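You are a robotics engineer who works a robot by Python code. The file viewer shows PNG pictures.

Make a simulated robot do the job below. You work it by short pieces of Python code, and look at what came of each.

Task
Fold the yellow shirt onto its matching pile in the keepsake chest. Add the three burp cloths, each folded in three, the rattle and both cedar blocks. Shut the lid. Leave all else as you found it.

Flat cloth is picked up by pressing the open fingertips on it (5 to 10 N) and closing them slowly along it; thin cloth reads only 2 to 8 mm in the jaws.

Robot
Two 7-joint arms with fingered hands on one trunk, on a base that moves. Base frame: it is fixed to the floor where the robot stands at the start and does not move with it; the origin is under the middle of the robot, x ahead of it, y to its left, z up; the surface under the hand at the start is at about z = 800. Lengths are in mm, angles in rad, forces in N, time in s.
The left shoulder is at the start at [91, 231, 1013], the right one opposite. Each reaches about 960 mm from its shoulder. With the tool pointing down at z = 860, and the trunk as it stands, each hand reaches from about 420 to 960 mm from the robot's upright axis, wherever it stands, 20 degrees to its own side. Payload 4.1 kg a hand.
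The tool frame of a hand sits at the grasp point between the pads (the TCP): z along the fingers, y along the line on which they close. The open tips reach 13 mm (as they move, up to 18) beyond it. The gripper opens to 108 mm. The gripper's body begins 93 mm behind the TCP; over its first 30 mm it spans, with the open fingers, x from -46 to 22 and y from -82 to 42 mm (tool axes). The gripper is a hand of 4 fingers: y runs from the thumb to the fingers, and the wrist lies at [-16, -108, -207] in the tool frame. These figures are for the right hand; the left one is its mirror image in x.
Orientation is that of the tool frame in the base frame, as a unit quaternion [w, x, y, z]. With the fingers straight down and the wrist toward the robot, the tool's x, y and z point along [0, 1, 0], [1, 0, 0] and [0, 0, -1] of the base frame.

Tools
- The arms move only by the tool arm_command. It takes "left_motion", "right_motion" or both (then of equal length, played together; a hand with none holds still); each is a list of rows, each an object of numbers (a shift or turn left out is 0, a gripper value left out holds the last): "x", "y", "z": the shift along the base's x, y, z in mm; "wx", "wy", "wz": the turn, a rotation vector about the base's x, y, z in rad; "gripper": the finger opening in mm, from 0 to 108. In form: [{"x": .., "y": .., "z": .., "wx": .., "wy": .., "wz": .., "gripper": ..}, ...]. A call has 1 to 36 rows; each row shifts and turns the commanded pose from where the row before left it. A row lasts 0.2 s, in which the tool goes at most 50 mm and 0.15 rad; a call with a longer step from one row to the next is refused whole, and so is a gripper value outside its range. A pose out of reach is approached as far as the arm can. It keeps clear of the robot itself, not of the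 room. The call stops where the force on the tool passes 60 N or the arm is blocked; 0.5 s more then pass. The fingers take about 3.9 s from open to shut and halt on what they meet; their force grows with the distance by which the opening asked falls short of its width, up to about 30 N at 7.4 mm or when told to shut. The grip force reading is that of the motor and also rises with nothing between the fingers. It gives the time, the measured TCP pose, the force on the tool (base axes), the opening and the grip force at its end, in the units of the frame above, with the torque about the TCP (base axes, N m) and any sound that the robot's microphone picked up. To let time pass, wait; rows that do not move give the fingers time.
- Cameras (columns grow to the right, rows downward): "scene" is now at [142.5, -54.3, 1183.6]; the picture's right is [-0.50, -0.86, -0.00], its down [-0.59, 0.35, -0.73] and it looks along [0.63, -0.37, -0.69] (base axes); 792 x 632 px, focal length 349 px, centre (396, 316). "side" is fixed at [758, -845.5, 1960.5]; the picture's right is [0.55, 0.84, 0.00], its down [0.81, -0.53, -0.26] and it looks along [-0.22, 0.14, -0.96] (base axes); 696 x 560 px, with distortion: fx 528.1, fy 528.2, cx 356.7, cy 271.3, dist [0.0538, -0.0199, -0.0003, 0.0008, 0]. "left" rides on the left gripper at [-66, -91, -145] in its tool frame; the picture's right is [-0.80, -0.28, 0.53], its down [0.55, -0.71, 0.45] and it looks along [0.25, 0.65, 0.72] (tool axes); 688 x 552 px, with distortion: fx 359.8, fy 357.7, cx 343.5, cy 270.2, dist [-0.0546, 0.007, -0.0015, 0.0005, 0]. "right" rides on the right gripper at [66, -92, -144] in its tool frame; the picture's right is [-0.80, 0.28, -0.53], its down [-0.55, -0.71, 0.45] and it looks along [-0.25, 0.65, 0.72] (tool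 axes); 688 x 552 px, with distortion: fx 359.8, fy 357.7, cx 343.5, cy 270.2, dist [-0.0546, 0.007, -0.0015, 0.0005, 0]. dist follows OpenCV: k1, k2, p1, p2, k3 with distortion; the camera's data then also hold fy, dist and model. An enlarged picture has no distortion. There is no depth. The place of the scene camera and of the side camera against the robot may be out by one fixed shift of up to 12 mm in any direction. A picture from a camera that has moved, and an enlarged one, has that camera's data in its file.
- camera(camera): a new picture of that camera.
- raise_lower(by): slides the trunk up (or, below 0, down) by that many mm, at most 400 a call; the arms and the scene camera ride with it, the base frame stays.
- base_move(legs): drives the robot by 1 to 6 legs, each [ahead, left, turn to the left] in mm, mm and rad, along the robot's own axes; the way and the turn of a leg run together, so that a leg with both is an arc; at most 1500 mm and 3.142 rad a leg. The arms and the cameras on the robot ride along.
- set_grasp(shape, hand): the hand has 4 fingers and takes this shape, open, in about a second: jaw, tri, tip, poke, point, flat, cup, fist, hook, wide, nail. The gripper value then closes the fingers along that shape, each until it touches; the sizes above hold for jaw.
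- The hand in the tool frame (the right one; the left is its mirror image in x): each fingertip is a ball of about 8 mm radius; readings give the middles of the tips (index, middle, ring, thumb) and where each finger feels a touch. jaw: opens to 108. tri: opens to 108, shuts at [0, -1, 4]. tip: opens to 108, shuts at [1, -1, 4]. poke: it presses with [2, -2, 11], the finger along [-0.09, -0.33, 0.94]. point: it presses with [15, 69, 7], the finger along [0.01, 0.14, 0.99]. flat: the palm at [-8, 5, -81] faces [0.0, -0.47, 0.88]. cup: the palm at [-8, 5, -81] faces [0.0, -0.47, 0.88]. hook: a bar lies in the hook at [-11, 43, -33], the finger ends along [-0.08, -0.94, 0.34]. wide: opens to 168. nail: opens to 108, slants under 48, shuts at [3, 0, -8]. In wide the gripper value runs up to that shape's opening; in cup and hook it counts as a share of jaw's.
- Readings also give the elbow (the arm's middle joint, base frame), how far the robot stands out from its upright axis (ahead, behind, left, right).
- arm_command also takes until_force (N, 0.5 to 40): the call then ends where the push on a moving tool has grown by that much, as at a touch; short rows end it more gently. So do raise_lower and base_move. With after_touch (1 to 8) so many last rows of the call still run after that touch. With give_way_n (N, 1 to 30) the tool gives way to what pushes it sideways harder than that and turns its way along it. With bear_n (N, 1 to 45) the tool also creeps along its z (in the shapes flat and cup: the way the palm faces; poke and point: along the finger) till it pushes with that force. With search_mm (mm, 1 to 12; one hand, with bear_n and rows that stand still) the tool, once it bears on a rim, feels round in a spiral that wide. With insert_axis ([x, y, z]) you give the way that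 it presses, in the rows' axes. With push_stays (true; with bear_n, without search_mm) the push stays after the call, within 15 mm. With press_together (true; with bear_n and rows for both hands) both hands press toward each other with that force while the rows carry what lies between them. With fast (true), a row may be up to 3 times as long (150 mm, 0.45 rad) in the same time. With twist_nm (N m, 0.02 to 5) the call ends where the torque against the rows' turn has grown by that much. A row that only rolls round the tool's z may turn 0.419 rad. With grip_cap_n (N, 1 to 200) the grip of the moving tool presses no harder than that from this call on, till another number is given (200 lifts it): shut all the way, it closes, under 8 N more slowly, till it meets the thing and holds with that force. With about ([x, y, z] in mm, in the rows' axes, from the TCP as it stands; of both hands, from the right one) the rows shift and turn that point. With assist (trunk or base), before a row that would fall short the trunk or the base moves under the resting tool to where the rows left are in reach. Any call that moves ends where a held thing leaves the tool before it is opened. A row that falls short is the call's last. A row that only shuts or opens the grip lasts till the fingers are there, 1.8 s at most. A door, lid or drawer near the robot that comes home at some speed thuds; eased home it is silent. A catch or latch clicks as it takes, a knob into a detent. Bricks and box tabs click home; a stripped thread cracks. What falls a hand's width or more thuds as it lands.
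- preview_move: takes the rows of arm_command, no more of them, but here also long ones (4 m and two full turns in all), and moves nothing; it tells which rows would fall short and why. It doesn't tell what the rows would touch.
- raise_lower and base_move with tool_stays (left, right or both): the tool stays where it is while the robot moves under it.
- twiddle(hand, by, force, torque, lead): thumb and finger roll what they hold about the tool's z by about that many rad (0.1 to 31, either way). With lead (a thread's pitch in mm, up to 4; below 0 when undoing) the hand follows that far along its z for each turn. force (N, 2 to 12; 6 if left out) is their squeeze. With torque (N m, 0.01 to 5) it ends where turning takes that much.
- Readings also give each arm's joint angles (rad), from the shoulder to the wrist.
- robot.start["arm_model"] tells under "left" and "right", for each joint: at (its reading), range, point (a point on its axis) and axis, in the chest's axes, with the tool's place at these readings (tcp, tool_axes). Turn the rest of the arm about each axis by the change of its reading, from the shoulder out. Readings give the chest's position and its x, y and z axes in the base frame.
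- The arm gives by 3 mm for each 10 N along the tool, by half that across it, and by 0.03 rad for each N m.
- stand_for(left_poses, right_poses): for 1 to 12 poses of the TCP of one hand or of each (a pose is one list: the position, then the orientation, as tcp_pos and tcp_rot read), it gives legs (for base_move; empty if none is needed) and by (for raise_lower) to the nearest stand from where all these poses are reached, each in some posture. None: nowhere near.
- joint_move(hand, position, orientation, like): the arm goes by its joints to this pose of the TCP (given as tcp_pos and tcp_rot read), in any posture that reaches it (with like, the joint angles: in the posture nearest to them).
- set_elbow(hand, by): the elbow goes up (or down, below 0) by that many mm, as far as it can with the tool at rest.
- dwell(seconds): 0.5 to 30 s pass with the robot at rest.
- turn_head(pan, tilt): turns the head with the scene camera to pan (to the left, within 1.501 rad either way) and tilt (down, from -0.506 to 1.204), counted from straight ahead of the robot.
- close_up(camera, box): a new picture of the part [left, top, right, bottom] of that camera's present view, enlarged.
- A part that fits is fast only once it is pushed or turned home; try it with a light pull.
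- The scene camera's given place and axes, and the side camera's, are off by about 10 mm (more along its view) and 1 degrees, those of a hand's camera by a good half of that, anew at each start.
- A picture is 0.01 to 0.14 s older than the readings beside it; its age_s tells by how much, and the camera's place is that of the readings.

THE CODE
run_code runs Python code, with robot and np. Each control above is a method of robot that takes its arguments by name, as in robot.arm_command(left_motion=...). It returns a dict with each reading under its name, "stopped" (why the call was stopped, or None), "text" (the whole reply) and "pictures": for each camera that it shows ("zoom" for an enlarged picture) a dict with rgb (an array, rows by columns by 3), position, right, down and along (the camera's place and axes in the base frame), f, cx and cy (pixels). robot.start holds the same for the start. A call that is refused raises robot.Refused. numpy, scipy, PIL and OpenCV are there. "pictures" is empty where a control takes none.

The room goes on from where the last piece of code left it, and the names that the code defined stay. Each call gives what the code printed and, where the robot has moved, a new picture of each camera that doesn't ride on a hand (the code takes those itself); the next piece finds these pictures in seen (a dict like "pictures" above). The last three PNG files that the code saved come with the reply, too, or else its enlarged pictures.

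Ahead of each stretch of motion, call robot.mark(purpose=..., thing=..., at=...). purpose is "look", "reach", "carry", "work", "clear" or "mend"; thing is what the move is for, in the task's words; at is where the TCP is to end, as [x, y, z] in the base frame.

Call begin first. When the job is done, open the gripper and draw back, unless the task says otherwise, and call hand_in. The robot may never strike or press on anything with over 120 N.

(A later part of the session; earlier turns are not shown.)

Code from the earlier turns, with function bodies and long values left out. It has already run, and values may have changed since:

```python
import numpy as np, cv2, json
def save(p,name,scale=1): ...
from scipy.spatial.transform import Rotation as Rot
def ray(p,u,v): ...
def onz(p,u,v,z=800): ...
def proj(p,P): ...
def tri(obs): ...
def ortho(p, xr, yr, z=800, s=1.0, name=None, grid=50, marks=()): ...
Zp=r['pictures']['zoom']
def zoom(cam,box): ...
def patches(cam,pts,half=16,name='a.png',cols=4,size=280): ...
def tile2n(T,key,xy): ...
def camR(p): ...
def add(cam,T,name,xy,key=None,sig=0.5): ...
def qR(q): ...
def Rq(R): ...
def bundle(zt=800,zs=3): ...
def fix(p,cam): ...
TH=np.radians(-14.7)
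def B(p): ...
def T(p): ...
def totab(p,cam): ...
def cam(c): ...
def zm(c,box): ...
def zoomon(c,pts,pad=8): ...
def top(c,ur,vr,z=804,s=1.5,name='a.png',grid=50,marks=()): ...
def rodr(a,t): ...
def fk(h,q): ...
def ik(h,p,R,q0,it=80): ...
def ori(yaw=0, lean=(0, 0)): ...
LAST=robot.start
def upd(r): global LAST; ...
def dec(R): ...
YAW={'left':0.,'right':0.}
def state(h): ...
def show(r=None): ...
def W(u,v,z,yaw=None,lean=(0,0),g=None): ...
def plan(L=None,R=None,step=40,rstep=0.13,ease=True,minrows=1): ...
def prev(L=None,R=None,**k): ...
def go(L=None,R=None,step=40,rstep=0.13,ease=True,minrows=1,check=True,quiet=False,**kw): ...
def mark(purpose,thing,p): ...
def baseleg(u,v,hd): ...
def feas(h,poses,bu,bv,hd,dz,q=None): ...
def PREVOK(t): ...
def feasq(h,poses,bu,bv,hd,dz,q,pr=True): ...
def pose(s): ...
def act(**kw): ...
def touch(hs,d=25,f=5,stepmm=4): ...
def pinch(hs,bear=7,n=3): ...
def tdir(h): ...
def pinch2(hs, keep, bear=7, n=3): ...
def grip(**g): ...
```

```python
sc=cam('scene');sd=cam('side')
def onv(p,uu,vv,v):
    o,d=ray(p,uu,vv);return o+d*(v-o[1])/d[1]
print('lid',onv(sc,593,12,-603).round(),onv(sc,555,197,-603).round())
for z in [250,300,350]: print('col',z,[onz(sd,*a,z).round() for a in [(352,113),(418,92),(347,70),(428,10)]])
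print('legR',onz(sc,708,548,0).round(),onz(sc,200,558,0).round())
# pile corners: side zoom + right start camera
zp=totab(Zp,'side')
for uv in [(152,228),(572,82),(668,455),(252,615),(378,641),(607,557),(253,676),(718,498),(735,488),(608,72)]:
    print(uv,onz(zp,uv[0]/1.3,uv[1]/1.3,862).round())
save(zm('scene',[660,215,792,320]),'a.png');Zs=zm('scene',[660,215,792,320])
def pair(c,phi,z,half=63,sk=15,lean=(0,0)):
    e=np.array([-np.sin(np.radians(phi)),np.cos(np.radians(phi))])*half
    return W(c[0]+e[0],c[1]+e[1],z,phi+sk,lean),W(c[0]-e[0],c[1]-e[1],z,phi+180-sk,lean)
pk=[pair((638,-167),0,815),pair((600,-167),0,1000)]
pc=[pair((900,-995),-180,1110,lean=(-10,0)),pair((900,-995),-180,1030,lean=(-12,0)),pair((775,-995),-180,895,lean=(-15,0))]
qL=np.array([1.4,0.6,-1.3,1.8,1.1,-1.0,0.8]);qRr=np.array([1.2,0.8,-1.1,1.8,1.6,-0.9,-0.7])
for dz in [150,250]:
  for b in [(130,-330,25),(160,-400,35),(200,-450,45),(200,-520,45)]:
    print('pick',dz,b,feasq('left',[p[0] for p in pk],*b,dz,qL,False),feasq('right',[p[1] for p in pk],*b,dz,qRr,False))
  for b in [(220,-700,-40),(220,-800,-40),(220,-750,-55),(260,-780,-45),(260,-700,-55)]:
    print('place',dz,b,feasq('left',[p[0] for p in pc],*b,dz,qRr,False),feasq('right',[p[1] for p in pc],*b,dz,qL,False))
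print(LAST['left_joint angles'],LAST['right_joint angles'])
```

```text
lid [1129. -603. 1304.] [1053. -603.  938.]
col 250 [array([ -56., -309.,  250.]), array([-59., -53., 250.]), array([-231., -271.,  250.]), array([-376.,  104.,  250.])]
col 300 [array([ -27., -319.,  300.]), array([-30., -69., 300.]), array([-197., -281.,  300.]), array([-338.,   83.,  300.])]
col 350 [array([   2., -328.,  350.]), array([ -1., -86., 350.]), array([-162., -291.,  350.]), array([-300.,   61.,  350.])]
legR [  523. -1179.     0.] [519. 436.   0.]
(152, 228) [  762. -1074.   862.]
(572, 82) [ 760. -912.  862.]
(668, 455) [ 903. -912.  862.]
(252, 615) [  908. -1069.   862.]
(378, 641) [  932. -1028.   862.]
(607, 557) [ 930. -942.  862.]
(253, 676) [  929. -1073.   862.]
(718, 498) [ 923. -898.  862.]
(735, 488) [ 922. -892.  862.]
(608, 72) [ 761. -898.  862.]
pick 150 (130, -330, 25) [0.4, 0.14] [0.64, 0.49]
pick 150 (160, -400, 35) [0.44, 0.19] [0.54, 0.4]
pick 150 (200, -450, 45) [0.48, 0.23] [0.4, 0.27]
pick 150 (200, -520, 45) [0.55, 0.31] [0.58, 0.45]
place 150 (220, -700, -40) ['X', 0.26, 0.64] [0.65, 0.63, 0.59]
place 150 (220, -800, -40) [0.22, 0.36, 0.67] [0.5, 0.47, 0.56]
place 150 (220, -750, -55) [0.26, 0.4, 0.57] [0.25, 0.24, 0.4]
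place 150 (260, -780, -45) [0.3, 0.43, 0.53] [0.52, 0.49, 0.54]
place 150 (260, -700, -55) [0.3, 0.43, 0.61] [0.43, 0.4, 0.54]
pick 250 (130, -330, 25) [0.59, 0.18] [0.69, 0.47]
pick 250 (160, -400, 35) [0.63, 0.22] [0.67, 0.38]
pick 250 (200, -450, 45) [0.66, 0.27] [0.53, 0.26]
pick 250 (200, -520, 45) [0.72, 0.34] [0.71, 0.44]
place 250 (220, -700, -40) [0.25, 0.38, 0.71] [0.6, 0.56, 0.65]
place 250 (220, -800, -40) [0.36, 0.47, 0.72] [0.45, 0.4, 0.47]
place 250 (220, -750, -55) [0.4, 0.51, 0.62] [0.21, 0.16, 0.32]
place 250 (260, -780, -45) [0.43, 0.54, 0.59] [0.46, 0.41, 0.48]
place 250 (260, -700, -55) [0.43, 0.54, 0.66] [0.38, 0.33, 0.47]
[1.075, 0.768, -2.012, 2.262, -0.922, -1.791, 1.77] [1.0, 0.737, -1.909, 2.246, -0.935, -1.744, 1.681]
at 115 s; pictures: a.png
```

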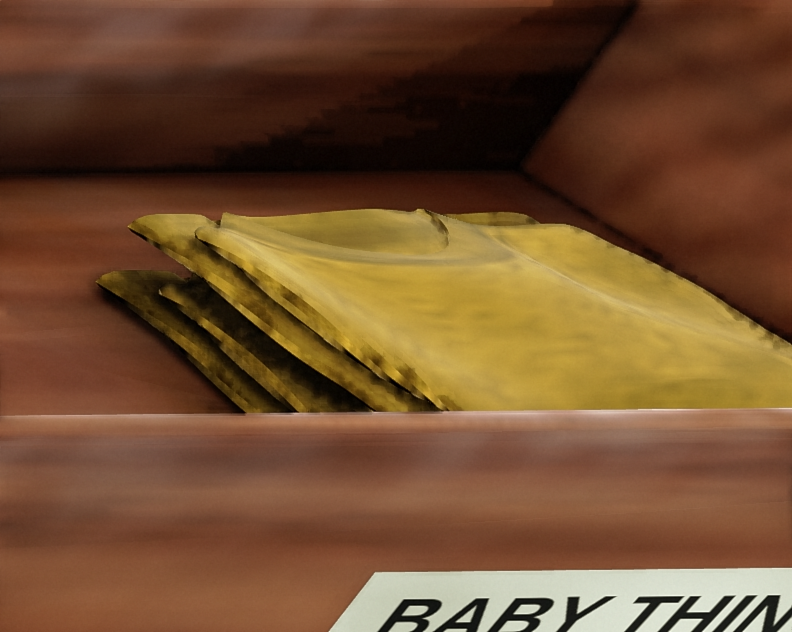

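```python
print(tri([(Zs,222,212),(zp,607/1.3,557/1.3)]),tri([(Zs,420,210),(zp,378/1.3,641/1.3)]),tri([(Zs,128,226),(zp,718/1.3,498/1.3)]),tri([(Zs,96,282),(zp,735/1.3,488/1.3)]))
mark('clear','yellow shirt, shoulders',[486,-236,980])
go(L=[W(486,-93,850,-20,(-60,5))],R=[W(486,-236,850,20,(-60,-5))],step=15,quiet=True)
upd(robot.raise_lower(by=130));show()
top('side',(440,800),(-330,20),820,2.4,'a.png')
save(cam('left'),'b.png',1.2);save(zoomon('scene',[[480,-280,800],[680,-50,850],[480,-50,800],[680,-280,850]],10),'c.png',1.2)
```

```text
(array([ 930.28770468, -945.61785822,  847.97321982]), [0.5, 0.5]) (array([  931.99858379, -1032.21337412,   847.2600707 ]), [1.0, 1.0]) (array([ 923.22970822, -902.15669542,  845.70014256]), [0.4, 0.4]) (array([ 921.4105751 , -901.30666002,  819.68546244]), [0.5, 0.5])
t 119.1 stopped: None
  left [486.1 -92.4 979.1 -19.5 -59.9   5. ] F [ 1.2 -0.7 -0.1] w 21.0 gf 0.0 elbow [ 375.  274. 1063.]
  right [ 486.7 -235.7  979.6   19.8  -59.9   -5.1] F [-2.6  1.9 -2.7] w 18.7 gf 0.0 elbow [ 361. -612. 1036.]
  base [  10.7 -171.1] -0.4 chest z 1219.4
at 119 s; pictures: scene, side, a.png, b.png, c.png
```

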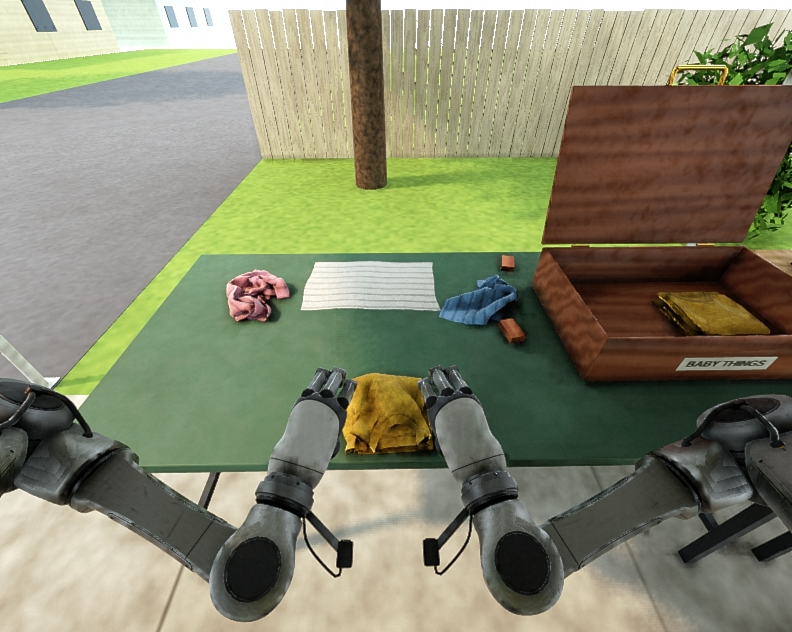

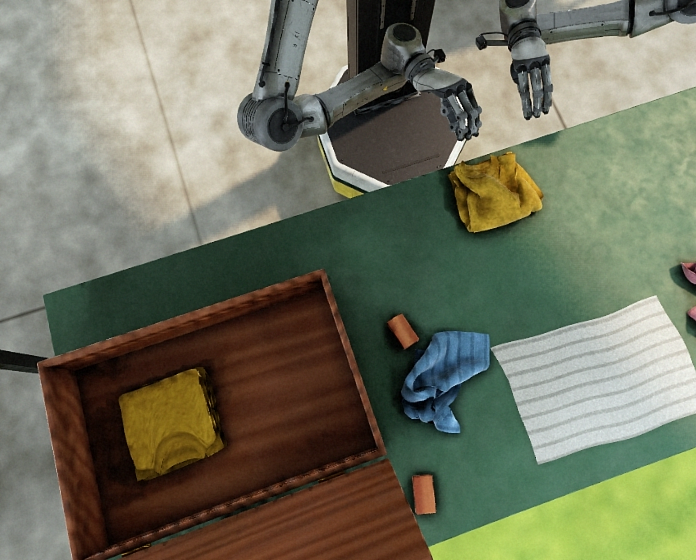

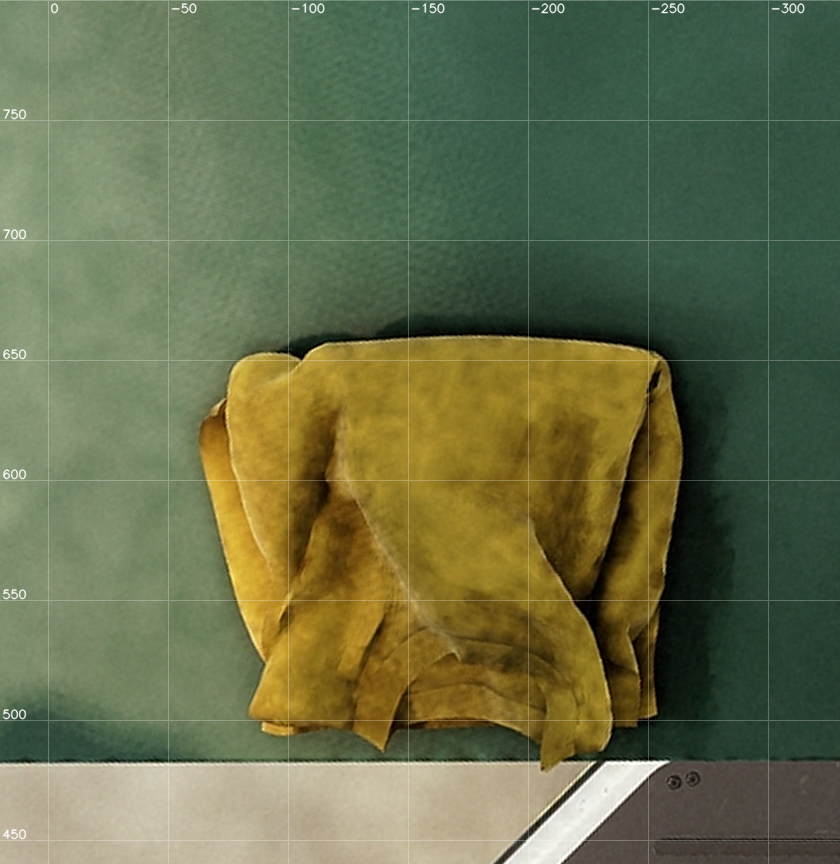

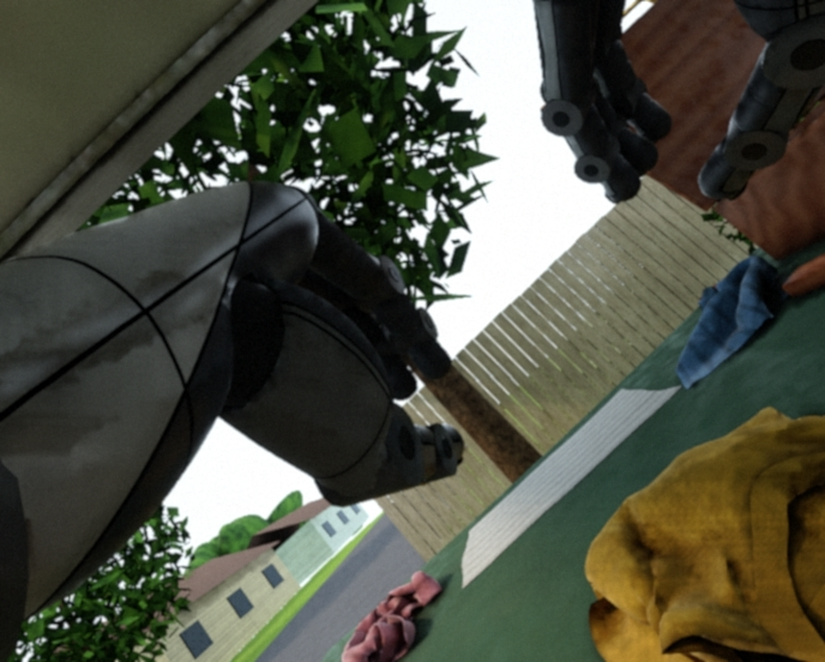

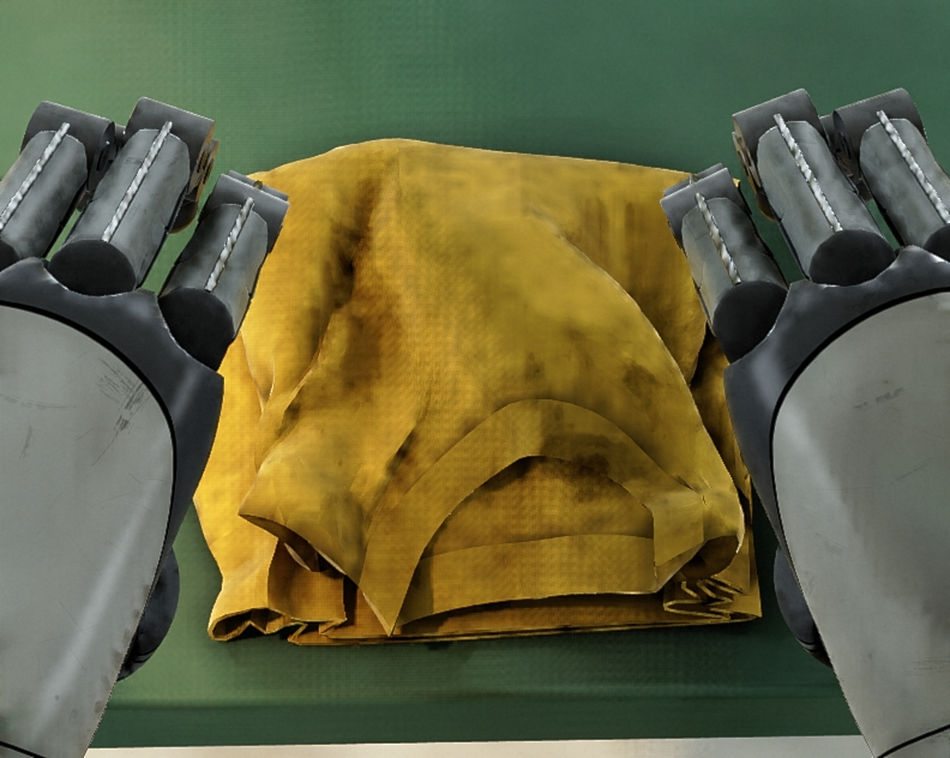

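```python
Zs=zoomon('scene',[[480,-280,800],[680,-50,850],[480,-50,800],[680,-280,850]],10)
Zd=zoomon('side',[[470,-290,800],[690,-50,850],[470,-50,800],[690,-290,850]],4)
def onu(p,uu,vv,u):
    o,d=ray(p,uu,vv);return o+d*(u-o[0])/d[0]
for uv in [(400,140),(560,158),(700,175),(260,175)]: print(uv,[onu(Zs,uv[0]/1.2,uv[1]/1.2,u).round() for u in (620,640)])
def sidept(u,v,z0):
    uv=proj(Zd,[u,v,z0]);return (Zd,uv[0],uv[1])
print(tri([(Zs,392/1.2,634/1.2),sidept(487,-140,820)]))
print(tri([(Zs,240/1.2,515/1.2),sidept(502,-84,820)]))
print(tri([(Zs,540/1.2,400/1.2),sidept(540,-170,820)]))
print(tri([(Zs,655/1.2,592/1.2),sidept(479,-206,820)]))
print(tri([(Zs,760/1.2,618/1.2),sidept(501,-253,820)]))
save(Zd,'a.png',1.4);save(cam('right'),'b.png',1.3)
```

```text
(400, 140) [array([ 620., -140.,  883.]), array([ 640., -139.,  860.])]
(560, 158) [array([ 620., -191.,  874.]), array([ 640., -192.,  850.])]
(700, 175) [array([ 620., -237.,  864.]), array([ 640., -239.,  840.])]
(260, 175) [array([620., -95., 867.]), array([640., -91., 843.])]
(array([ 487.35573146, -140.01382386,  820.71172331]), [0.3, 0.3])
(array([511.61640637, -95.76494722, 844.96604216]), [0.0, 0.0])
(array([ 548.92575623, -182.21224382,  846.66048644]), [1.6, 1.6])
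(array([ 487.73107079, -214.66653338,  842.0668148 ]), [0.6, 0.6])
(array([ 497.01802839, -248.83060669,  809.04730848]), [0.6, 0.6])
at 119 s; pictures: a.png, b.png
```

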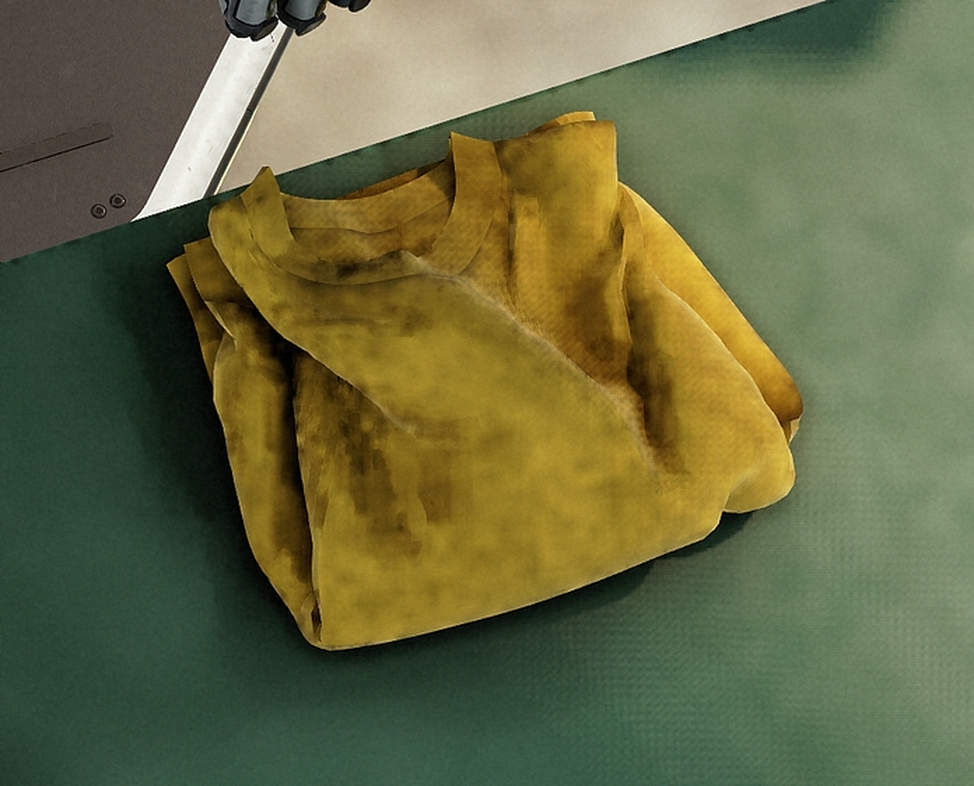

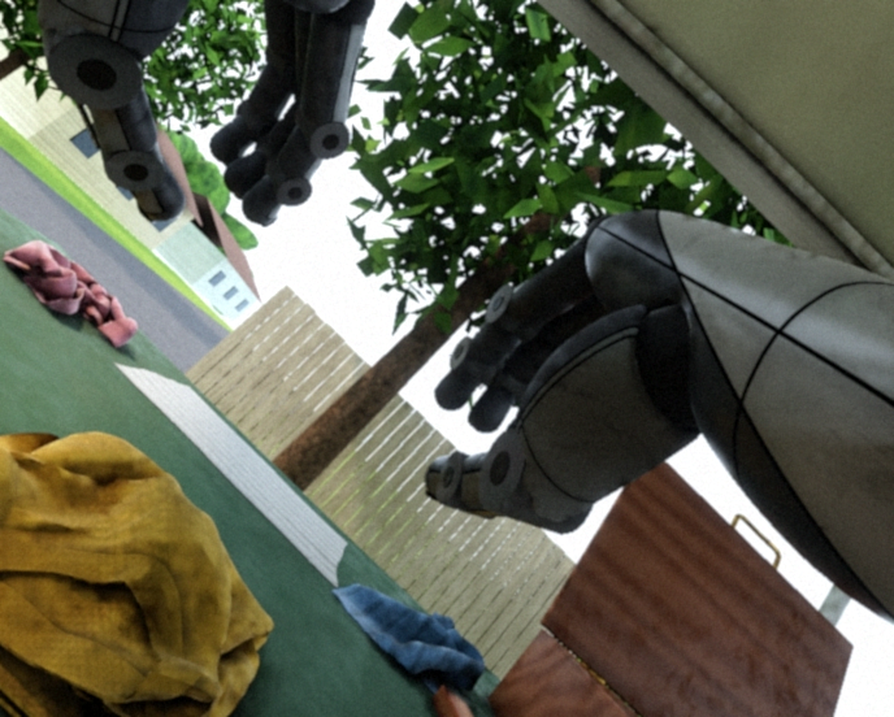

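```python
def basepose():
    x,y,hd=LAST['robot x, y, heading'];p=T([x,y,0]);return p[0],p[1],np.degrees(hd-TH)
def rel(w,b):
    # the pose to take now so that it becomes w once the base stands at b
    c=basepose();s=w['s'].copy();da=c[2]-b[2];Rz=Rot.from_euler('z',np.radians(da)).as_matrix()[:2,:2]
    s[:2]=Rz@(s[:2]-np.array(b[:2]))+c[:2];s[3]+=da;s[4:]=Rz@s[4:];return dict(s=s,g=w['g'])
def drive(*bs,**kw):
    h0=basepose()[2];legs=[];global LAST
    keep=LAST;fake=dict(LAST)
    for b in bs:
        LAST=fake;legs.append(baseleg(*b));xy=B([b[0],b[1],0]);fake=dict(fake);fake['robot x, y, heading']=[xy[0],xy[1],np.radians(b[2])+TH]
    LAST=keep
    r=upd(robot.base_move(legs=legs,**kw))
    for h in YAW:
        if kw.get('tool_stays') not in (h,'both'): YAW[h]+=basepose()[2]-h0
    show(r);return r
b1=(160,-440,36)
Lh=rel(W(646,-108,940,12,g=40),b1);Rh=rel(W(646,-232,940,168,g=40),b1);print(Lh,Rh)
Lm=W(540,-110,975,-24,(-28,3),g=40);Rm=W(490,-290,975,65,(-25,-3),g=40)
r=prev(L=[Lm,Lh],R=[Rm,Rh],rstep=0.14)
```

```text
{'s': array([ 598.87042765, -191.95026002,  940.        ,  -24.36879001,    0.        ,    0.        ]), 'g': 40} {'s': array([ 525.34086311, -291.79715851,  940.        ,  131.63120999,    0.        ,    0.        ]), 'g': 40}
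rows 17
every row is in reach
left fingertips at the last pose, as now bent (base frame): [[538.0, -356.0, 936.0], [550.0, -341.0, 937.0], [562.0, -329.0, 940.0], [517.0, -325.0, 937.0]]
right fingertips at the last pose, as now bent (base frame): [[417.0, -404.0, 936.0], [434.0, -395.0, 936.0], [450.0, -388.0, 940.0], [443.0, -432.0, 937.0]]
at 119 s; pictures: scene, side
```

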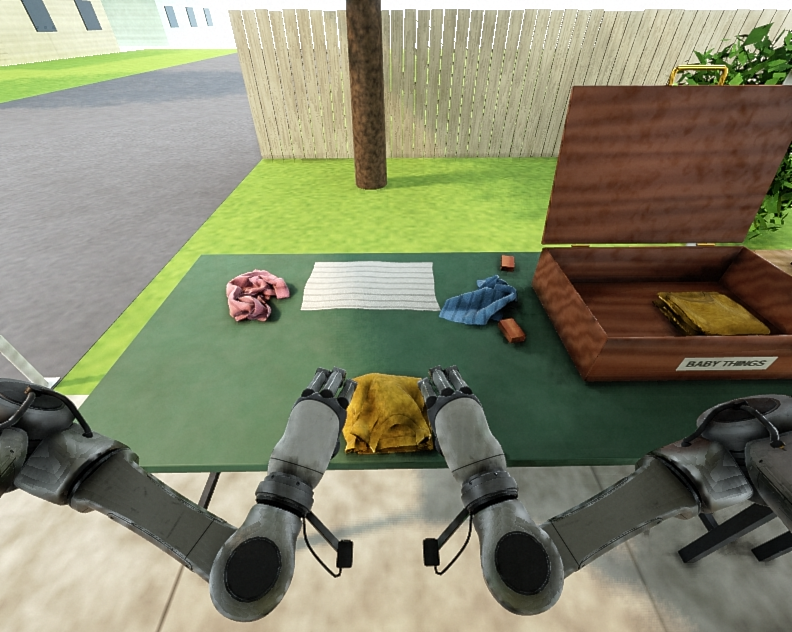

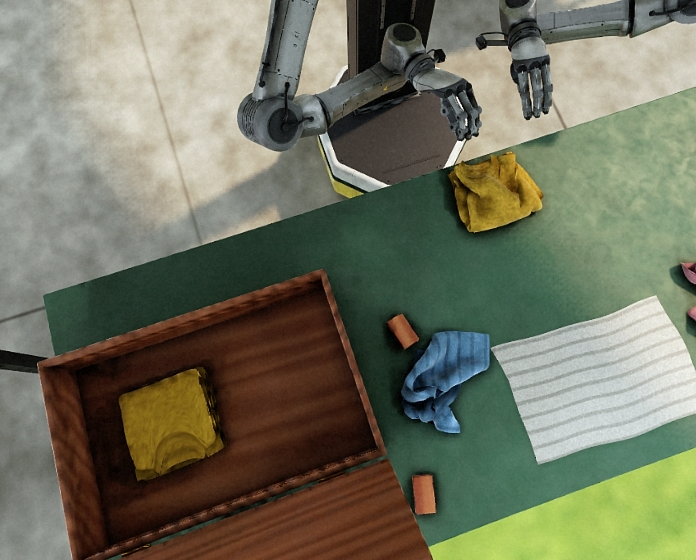

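```python
def spheres(h,s,g=0):
    P=[]
    for x in (9,-10,-28): P+=[(x,8+g/2,4,9),(x,20+g*.42,-22,11),(x,32+g*.25,-52,12),(x,30,-90,14)]
    P+=[(-10,0,-110,34),(-12,-40,-135,36),(-14,-70,-165,42),(-16,-108,-207,58),(0,-8-g/2,3,9),(0,-26-g*.38,-22,12),(0,-48-g*.15,-58,16),(-5,-55,-100,22),(66,-92,-144,22),(42,-95,-170,12)]
    P=np.array(P,float)
    if h=='left': P[:,0]*=-1
    return s[:3]+P[:,:3]@ori(s[3],s[4:6]).T,P[:,3]
def gap(sl,sr,gl=0,gr=0):
    a,ra=spheres('left',sl,gl);b,rb=spheres('right',sr,gr)
    D=np.linalg.norm(a[:,None]-b[None],axis=2)-ra[:,None]-rb[None];i,j=np.unravel_index(D.argmin(),D.shape);return round(D.min()),int(i),int(j)
def pathgap(L,R,gl=0,gr=0):
    sl=[state('left')]+[w['s'] for w in L];sr=[state('right')]+[w['s'] for w in R];o=[]
    for i in range(len(L)):
        o.append(min(gap(sl[i]*(1-t)+sl[i+1]*t,sr[i]*(1-t)+sr[i+1]*t,gl,gr) for t in np.linspace(0,1,7)))
    return o
print(pathgap([Lm,Lh],[Rm,Rh],40,40))
for sk in (0,6,12): print(sk,gap(W(646,-108,815,sk)['s'],W(646,-232,815,180-sk)['s'],40,40))
```

```text
[(49, 20, 20), (35, 20, 12)]
0 (52, 20, 11)
6 (44, 20, 12)
12 (35, 20, 12)
at 119 s; pictures: none, as the robot has not moved
```

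```python
mark('reach','folded yellow shirt',[634,-108,818])
go(L=[Lm,Lh],R=[Rm,Rh],rstep=0.14,quiet=True)
drive(b1)
top('side',(440,800),(-330,20),820,2.0,'a.png')
save(cam('left'),'b.png',1.2);save(cam('right'),'c.png',1.2)
print(LAST['left_joint angles'],LAST['right_joint angles'])
```

```text
t 125.9 stopped: None
  left [ 645.8 -106.4  940.4   11.7   -0.2   -0.1] F [-0.5 -1.5  0.6] w 39.4 gf 0.0 elbow [ 298.  127. 1195.]
  right [ 644.6 -231.6  941.3  167.8    0.1   -0.2] F [-1.6 -1.9 -0.6] w 37.0 gf 0.0 elbow [ 739. -519. 1341.]
  base [ 163.4 -440.4] 36.5 chest z 1220.1
[1.34, 0.709, -1.531, 2.096, 0.658, -1.194, 1.463] [1.751, 0.899, -2.21, 1.672, -0.365, 0.901, 1.096]
at 126 s; pictures: scene, side, a.png, b.png, c.png
```

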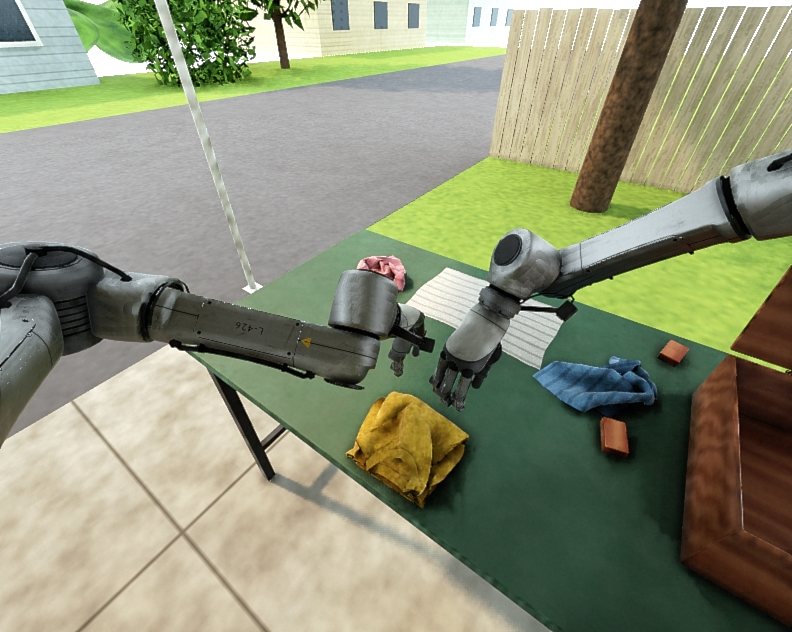

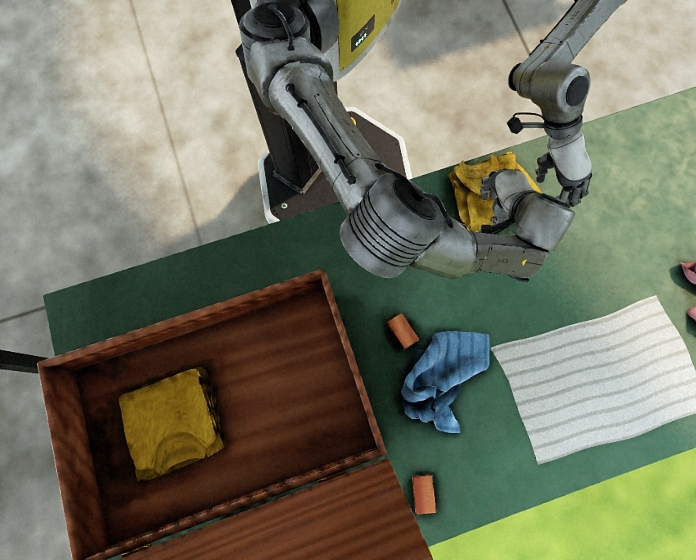

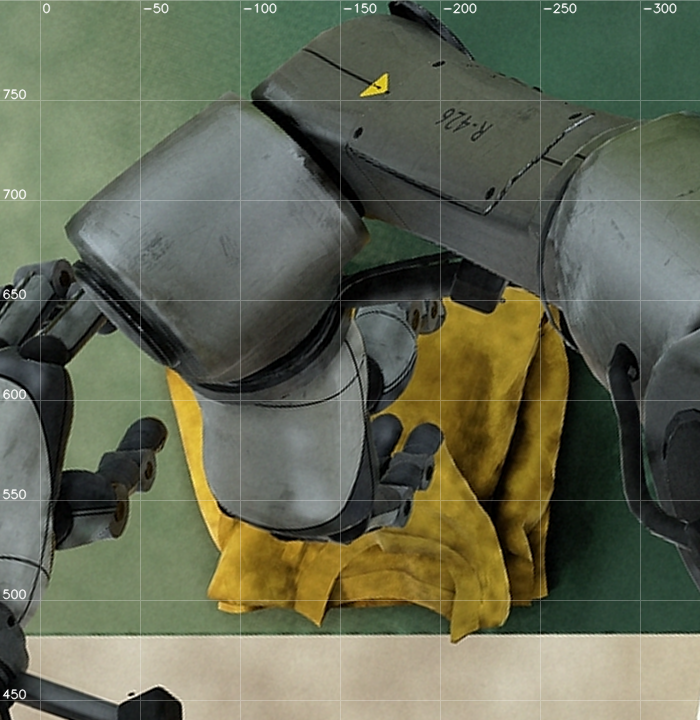

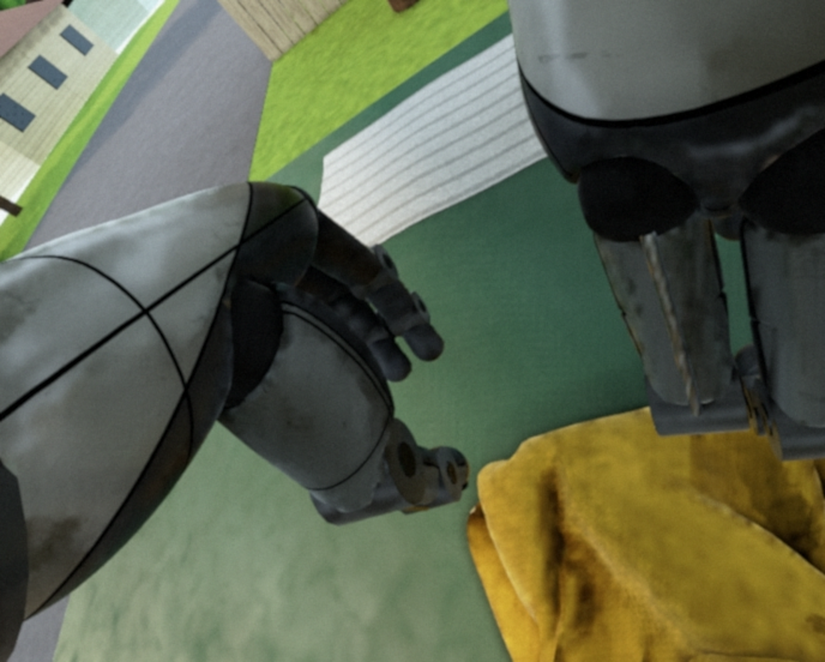

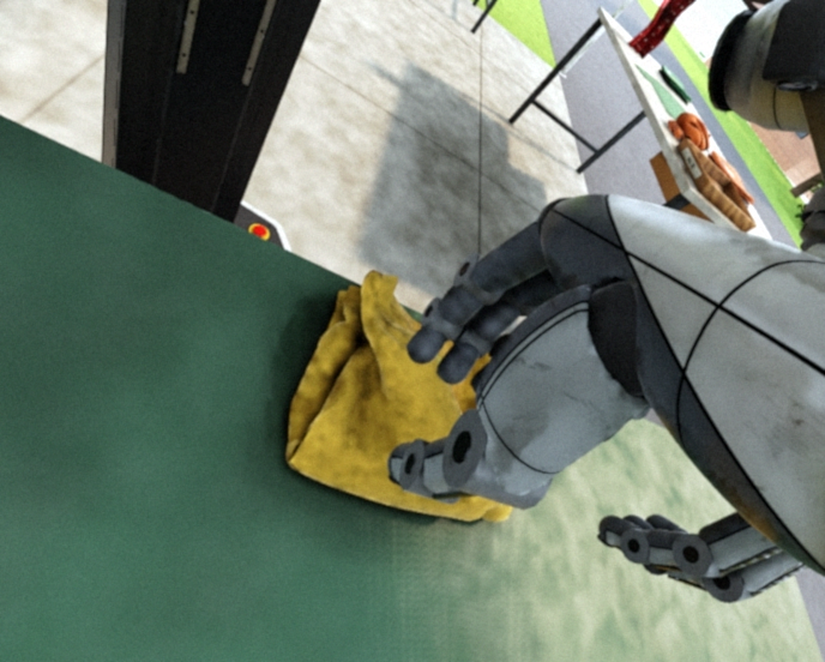

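```python
b2=(235,-790,-40)
def pairs(lst,**k):
    P=[pair(*a[:3],half=62,sk=12,lean=a[3] if len(a)>3 else (0,0)) for a in lst];return [p[0] for p in P],[p[1] for p in P]
Lp,Rp=pairs([((810,-1000),-180,1115),((900,-995),-180,1090,(-8,0)),((900,-995),-180,1020,(-10,0)),((775,-995),-180,885,(-15,0))])
Lr=[rel(w,b2) for w in Lp];Rr=[rel(w,b2) for w in Rp]
Lq,Rq_=pairs([((630,-170),0,820),((570,-170),0,990),((600,-150),-35,1080),((660,-130),-70,1110)])
print([w['s'].round() for w in Lr]);print([w['s'].round() for w in Rr])
c=basepose()
print(feasq('left',Lq+Lr,*c,233,np.array(LAST['left_joint angles'])))
print(feasq('right',Rq_+Rr,*c,233,np.array(LAST['right_joint angles'])))
r=prev(L=Lq+Lr,R=Rq_+Rr,step=49,rstep=0.148,ease=False)
```

```text
[array([ 562.,   55., 1115.,  -92.,    0.,    0.]), array([ 579.,  144., 1090.,  -92.,   -2.,   -8.]), array([ 579.,  144., 1020.,  -92.,   -2.,  -10.]), array([549.,  22., 885., -92.,  -4., -15.])]
[array([ 442.,   84., 1115.,   64.,    0.,    0.]), array([ 458.,  173., 1090.,   64.,   -2.,   -8.]), array([ 458.,  173., 1020.,   64.,   -2.,  -10.]), array([429.,  51., 885.,  64.,  -4., -15.])]
    [ 630. -108.  820.   12.    0.    0.] 0.58 [ 0.93  0.58 -1.39  1.94  0.39 -1.21  1.26] elbow [ 253.   95. 1042.]
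    [ 570. -108.  990.   12.    0.    0.] 0.16 [ 1.31  0.85 -1.42  2.36  0.71 -1.34  1.47] elbow [ 248.  153. 1207.]
    [ 635.56173905  -99.21257325 1080.          -23.            0.            0.        ] 0.43 [ 1.46  0.87 -1.24  2.08  1.32 -0.99  0.56] elbow [ 257.  149. 1269.]
    [ 718.26094249 -108.79475111 1110.          -58.            0.            0.        ] 0.73 [ 1.47  0.56 -0.97  1.49  1.8  -1.27 -0.44] elbow [ 353.   86. 1241.]
    [ 562.34539268   55.07146091 1115.          -91.52760379    0.            0.        ] 0.35 [ 1.45  0.91 -1.01  1.46  2.25 -1.66 -1.26] elbow [ 242.  154. 1275.]
    [ 578.53634818  143.74419042 1090.          -91.52760379   -1.87131042   -7.77805871] 0.33 [ 1.51  0.88 -1.16  1.24  2.15 -1.68 -1.5 ] elbow [ 257.  146. 1288.]
    [ 578.53634818  143.74419042 1020.          -91.52760379   -2.33913802   -9.72257339] 0.43 [ 1.4   0.87 -1.17  1.31  2.05 -1.58 -1.51] elbow [ 251.  152. 1249.]
    [549.29712291  22.21202305 885.         -91.52760379  -3.50870703 -14.58386008] 0.72 [ 1.19  0.86 -1.26  1.8   1.73 -1.25 -1.16] elbow [ 227.  157. 1174.]
[0.58, 0.16, 0.43, 0.73, 0.35, 0.33, 0.43, 0.72]
    [ 630. -232.  820.  168.    0.    0.] 0.89 [ 1.12  0.82 -1.51  1.45 -1.03  1.12  1.41] elbow [ 743. -552. 1138.]
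    [ 570. -232.  990.  168.    0.    0.] 0.73 [ 1.37  0.95 -1.46  1.79 -0.93  1.14  1.72] elbow [ 756. -560. 1241.]
    [ 564.43826095 -200.78742675 1080.          133.            0.            0.        ] 0.56 [ 1.74  1.09 -1.73  1.95 -0.83  0.72  2.28] elbow [ 736. -582. 1363.]
    [ 601.73905751 -151.20524889 1110.           98.            0.            0.        ] 0.12 [ 2.32  0.91 -2.44  2.05 -0.21  0.17  2.3 ] elbow [ 647. -530. 1513.]
    [ 441.78548265   84.07677237 1115.           64.47239621    0.            0.        ] X [ 2.81 -0.12 -2.54  1.73  1.13  0.17  2.44] elbow [ 311. -289. 1512.]
    [ 457.97643815  172.74950189 1090.           64.47239621   -1.87131042   -7.77805871] 0.51 [ 1.82  0.11 -1.49  1.45  0.98 -1.1   1.48] elbow [ 584. -259. 1306.]
    [ 457.97643815  172.74950189 1020.           64.47239621   -2.33913802   -9.72257339] 0.46 [ 1.6   0.06 -1.46  1.45  0.73 -1.15  1.48] elbow [ 592. -259. 1221.]
    [428.73721288  51.21733452 885.          64.47239621  -3.50870703 -14.58386008] 0.53 [ 1.04  0.12 -1.47  1.79  0.11 -1.37  1.49] elbow [ 608. -355. 1026.]
[0.89, 0.73, 0.56, 0.12, 'X', 0.51, 0.46, 0.53]
rows 37
right hand would fall short: row 26 (row 26: the arm would meet the robot's body; short by 37.0 mm and 0.052 rad; the last pose is in reach with the trunk moved by 50.0 mm; with assist the robot looks for a place from which the rows are in reach)
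left fingertips at the last pose, as now bent (base frame): [[535.0, -117.0, 900.0], [554.0, -122.0, 901.0], [569.0, -128.0, 905.0], [561.0, -68.0, 915.0]]
right fingertips at the last pose, as now bent (base frame): [[453.0, -8.0, 913.0], [467.0, -20.0, 912.0], [481.0, -31.0, 916.0], [426.0, -56.0, 901.0]]
at 126 s; pictures: scene, side
```

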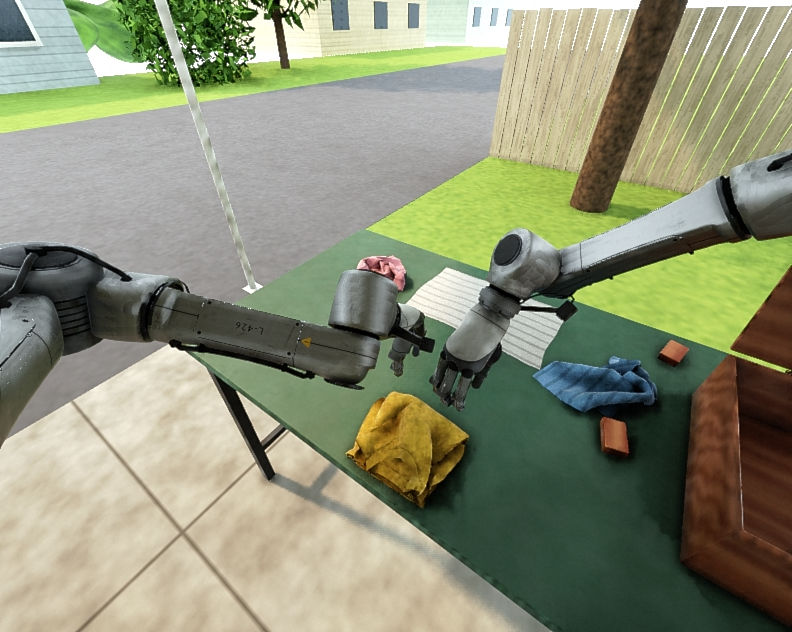

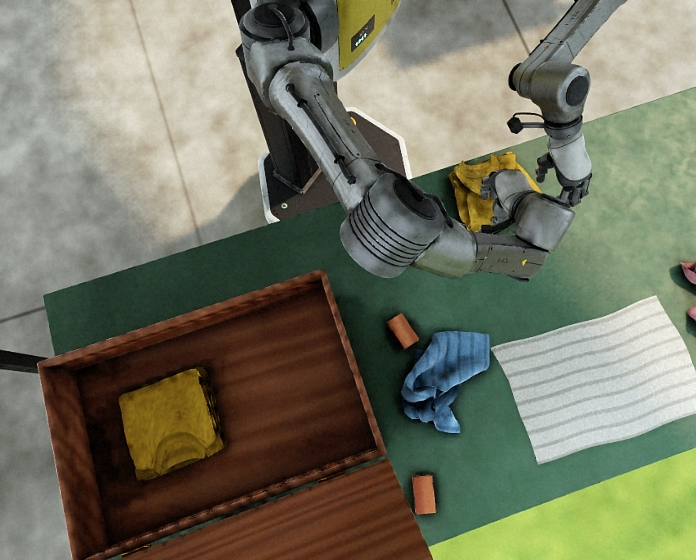

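```python
def pv(L,R,**k):
    out,_=plan(L,R,**k);n=len(next(iter(out.values())));t=robot.preview_move(**{a:b[:36] for a,b in out.items()})['text']
    return n,' | '.join(l for l in t.split('\n') if 'fingertips' not in l)
for b2 in [(235,-790,-40),(235,-830,-40),(235,-800,-48)]:
  Lp,Rp=pairs([((800,-1000),-180,1110),((900,-995),-180,1060,(-8,0)),((775,-995),-180,885,(-15,0))])
  Lr=[rel(w,b2) for w in Lp];Rr=[rel(w,b2) for w in Rp]
  for nm,mid in [('low',[((600,-170),0,985),((600,-150),-35,1000),((600,-100),-75,1010)]),('lowfar',[((600,-170),0,985),((680,-150),-35,1000),((660,-70),-75,1020)]),('near',[((570,-170),0,985),((560,-170),-35,1000),((540,-100),-75,1030)])]:
    Lq,Rq_=pairs(mid)
    print(b2,nm,pv(Lq+Lr,Rq_+Rr,step=49,rstep=0.148,ease=False))
qb=np.array([1.2,0.8,-1.3,1.6,2.0,-1.1,-1.6])
Lq,Rq_=pairs([((646,-170),0,940),((630,-170),0,820),((570,-170),0,990),((600,-150),-35,1080),((620,-110),-70,1110)])
print(feasq('right',Rq_+Rr,*c,233,qb))
```

```text
(235, -790, -40) low (29, "right hand would fall short: row 19 (row 19: the arm would meet the robot's body; short by 29.0 mm and 0.035 rad; another posture of the arm reaches the last pose; with assist the robot looks for a place from which the rows are in reach)")
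(235, -790, -40) lowfar (29, "right hand would fall short: row 18 (row 18: the arm would meet the robot's body; short by 11.0 mm and 0.017 rad; another posture of the arm reaches the last pose; with assist the robot looks for a place from which the rows are in reach)")
(235, -790, -40) near (29, "right hand would fall short: row 19 (row 19: the arm would meet the robot's body; short by 17.0 mm and 0.035 rad; another posture of the arm reaches the last pose; with assist the robot looks for a place from which the rows are in reach)")
(235, -830, -40) low (30, "right hand would fall short: row 19 (row 19: the arm would meet the robot's body; short by 19.0 mm and 0.035 rad; another posture of the arm reaches the last pose; with assist the robot looks for a place from which the rows are in reach)")
(235, -830, -40) lowfar (30, "right hand would fall short: row 19 (row 19: the arm would meet the robot's body; short by 32.0 mm and 0.052 rad; another posture of the arm reaches the last pose; with assist the robot looks for a place from which the rows are in reach)")
(235, -830, -40) near (29, "right hand would fall short: row 19 (row 19: the arm would meet the robot's body; short by 29.0 mm and 0.052 rad; another posture of the arm reaches the last pose; with assist the robot looks for a place from which the rows are in reach)")
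(235, -800, -48) low (31, "right hand would fall short: row 19 (row 19: the arm would meet the robot's body; short by 10.0 mm and 0.017 rad; another posture of the arm reaches the last pose; with assist the robot looks for a place from which the rows are in reach)")
(235, -800, -48) lowfar (32, "right hand would fall short: row 19 (row 19: the arm would meet the robot's body; short by 10.0 mm and 0.017 rad; another posture of the arm reaches the last pose; with assist the robot looks for a place from which the rows are in reach)")
(235, -800, -48) near (30, "right hand would fall short: row 19 (row 19: the arm would meet the robot's body; short by 31.0 mm and 0.035 rad; another posture of the arm reaches the last pose; with assist the robot looks for a place from which the rows are in reach)")
    [ 646. -232.  940.  168.    0.    0.] 0.61 [ 1.13  0.92 -1.07  1.91  2.01 -1.34 -1.18] elbow [ 751. -581. 1174.]
    [ 630. -232.  820.  168.    0.    0.] 0.68 [ 0.96  0.81 -1.15  1.83  1.81 -1.26 -1.26] elbow [ 732. -575. 1099.]
    [ 570. -232.  990.  168.    0.    0.] 0.38 [ 1.18  0.92 -1.03  2.13  2.01 -1.28 -0.93] elbow [ 753. -574. 1191.]
    [ 564.43826095 -200.78742675 1080.          133.            0.            0.        ] 0.22 [ 1.28  1.02 -0.96  2.29  1.8  -1.09 -0.17] elbow [ 756. -593. 1239.]
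    [ 561.73905751 -131.20524889 1110.           98.            0.            0.        ] 0.21 [ 1.47  0.93 -1.16  2.31  1.31 -1.07  0.72] elbow [ 752. -539. 1281.]
    [ 355.17304203  108.72785096 1110.           72.47239621    0.            0.        ] 0.51 [ 1.94  0.11 -1.42  1.66  1.18 -1.19  1.48] elbow [ 563. -257. 1351.]
    [ 359.82882253  208.74446812 1060.           72.47239621   -0.7706024    -7.96279925] 0.3 [ 1.82 -0.1  -1.47  1.28  0.96 -1.04  1.4 ] elbow [ 518. -219. 1277.]
    [347.78815999  84.3257298  885.          72.47239621  -1.4448795  -14.9302486 ] 0.38 [ 1.13 -0.02 -1.54  1.69  0.16 -1.29  1.51] elbow [ 571. -307. 1047.]
[0.61, 0.68, 0.38, 0.22, 0.21, 0.51, 0.3, 0.38]
at 126 s; pictures: scene, side
```

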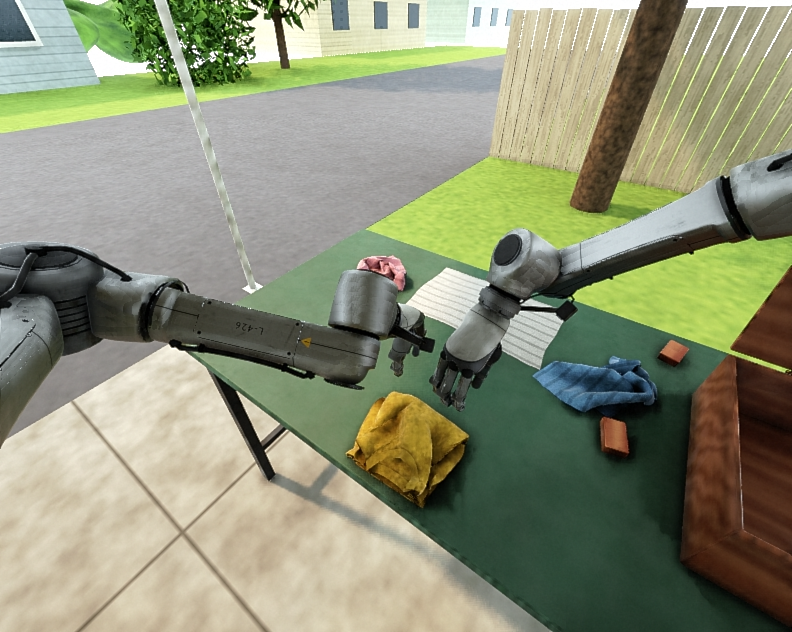

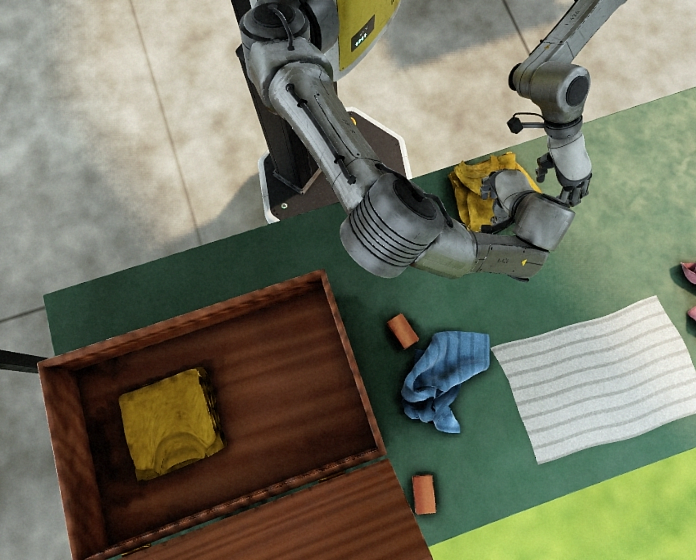

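```python
for b2 in [(290,-690,-40),(290,-650,-45),(290,-720,-32),(290,-680,-50)]:
  Lp,Rp=pairs([((800,-990),-180,1110),((900,-995),-180,1060,(-8,0)),((775,-995),-180,885,(-15,0))])
  Lr=[rel(w,b2) for w in Lp];Rr=[rel(w,b2) for w in Rp]
  print(b2,feasq('left',Lr,*c,233,np.array([1.45,0.87,-1.24,2.08,1.32,-0.99,0.56]),False),feasq('right',Rr,*c,233,np.array([1.47,0.93,-1.16,2.31,1.31,-1.07,0.72]),False))
  for nm,mid in [('low',[((600,-170),0,985),((600,-150),-35,1000),((600,-100),-75,1010)]),('right',[((600,-170),0,985),((660,-220),-35,1000),((660,-190),-75,1020)]),('lean',[((600,-170),0,985),((620,-190),-35,1000,(-10,-15)),((620,-150),-75,1030,(-10,-15))])]:
    Lq,Rq_=pairs(mid)
    print('  ',nm,pv(Lq+Lr,Rq_+Rr,step=49,rstep=0.148,ease=False))
```

```text
(290, -690, -40) [0.4, 0.38, 0.75] [0.48, 0.75, 0.5]
   low (27, 'every row is in reach')
   right (29, 'every row is in reach')
   lean (29, 'every row is in reach')
(290, -650, -45) [0.4, 0.37, 0.75] [0.57, 0.7, 0.57]
   low (27, "right hand would fall short: row 19 (row 19: the arm would meet the robot's body; short by 6.0 mm and 0.0 rad; the last pose is in reach with the trunk moved by 50.0 mm; with assist the robot looks for a place from which the rows are in reach)")
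   right (30, "right hand would fall short: row 21 (row 21: the arm would meet the robot's body; short by 4.0 mm and 0.0 rad; the last pose is in reach with the trunk moved by 50.0 mm; with assist the robot looks for a place from which the rows are in reach)")
   lean (29, 'every row is in reach')
(290, -720, -32) [0.38, 0.34, 0.73] [0.37, 0.66, 0.42]
   low (30, 'every row is in reach')
   right (28, 'every row is in reach')
   lean (30, 'every row is in reach')
(290, -680, -50) [0.45, 0.43, 0.75] [0.63, 0.56, 0.63]
   low (29, "right hand would fall short: row 20 (row 20: the arm would meet the robot's body; short by 30.0 mm and 0.017 rad; the last pose is in reach with the trunk moved by 50.0 mm; with assist the robot looks for a place from which the rows are in reach)")
   right (31, "right hand would fall short: row 21 (row 21: the arm would meet the robot's body; short by 7.0 mm and 0.0 rad; the last pose is in reach with the trunk moved by 50.0 mm; with assist the robot looks for a place from which the rows are in reach)")
   lean (31, 'every row is in reach')
at 126 s; pictures: scene, side
```

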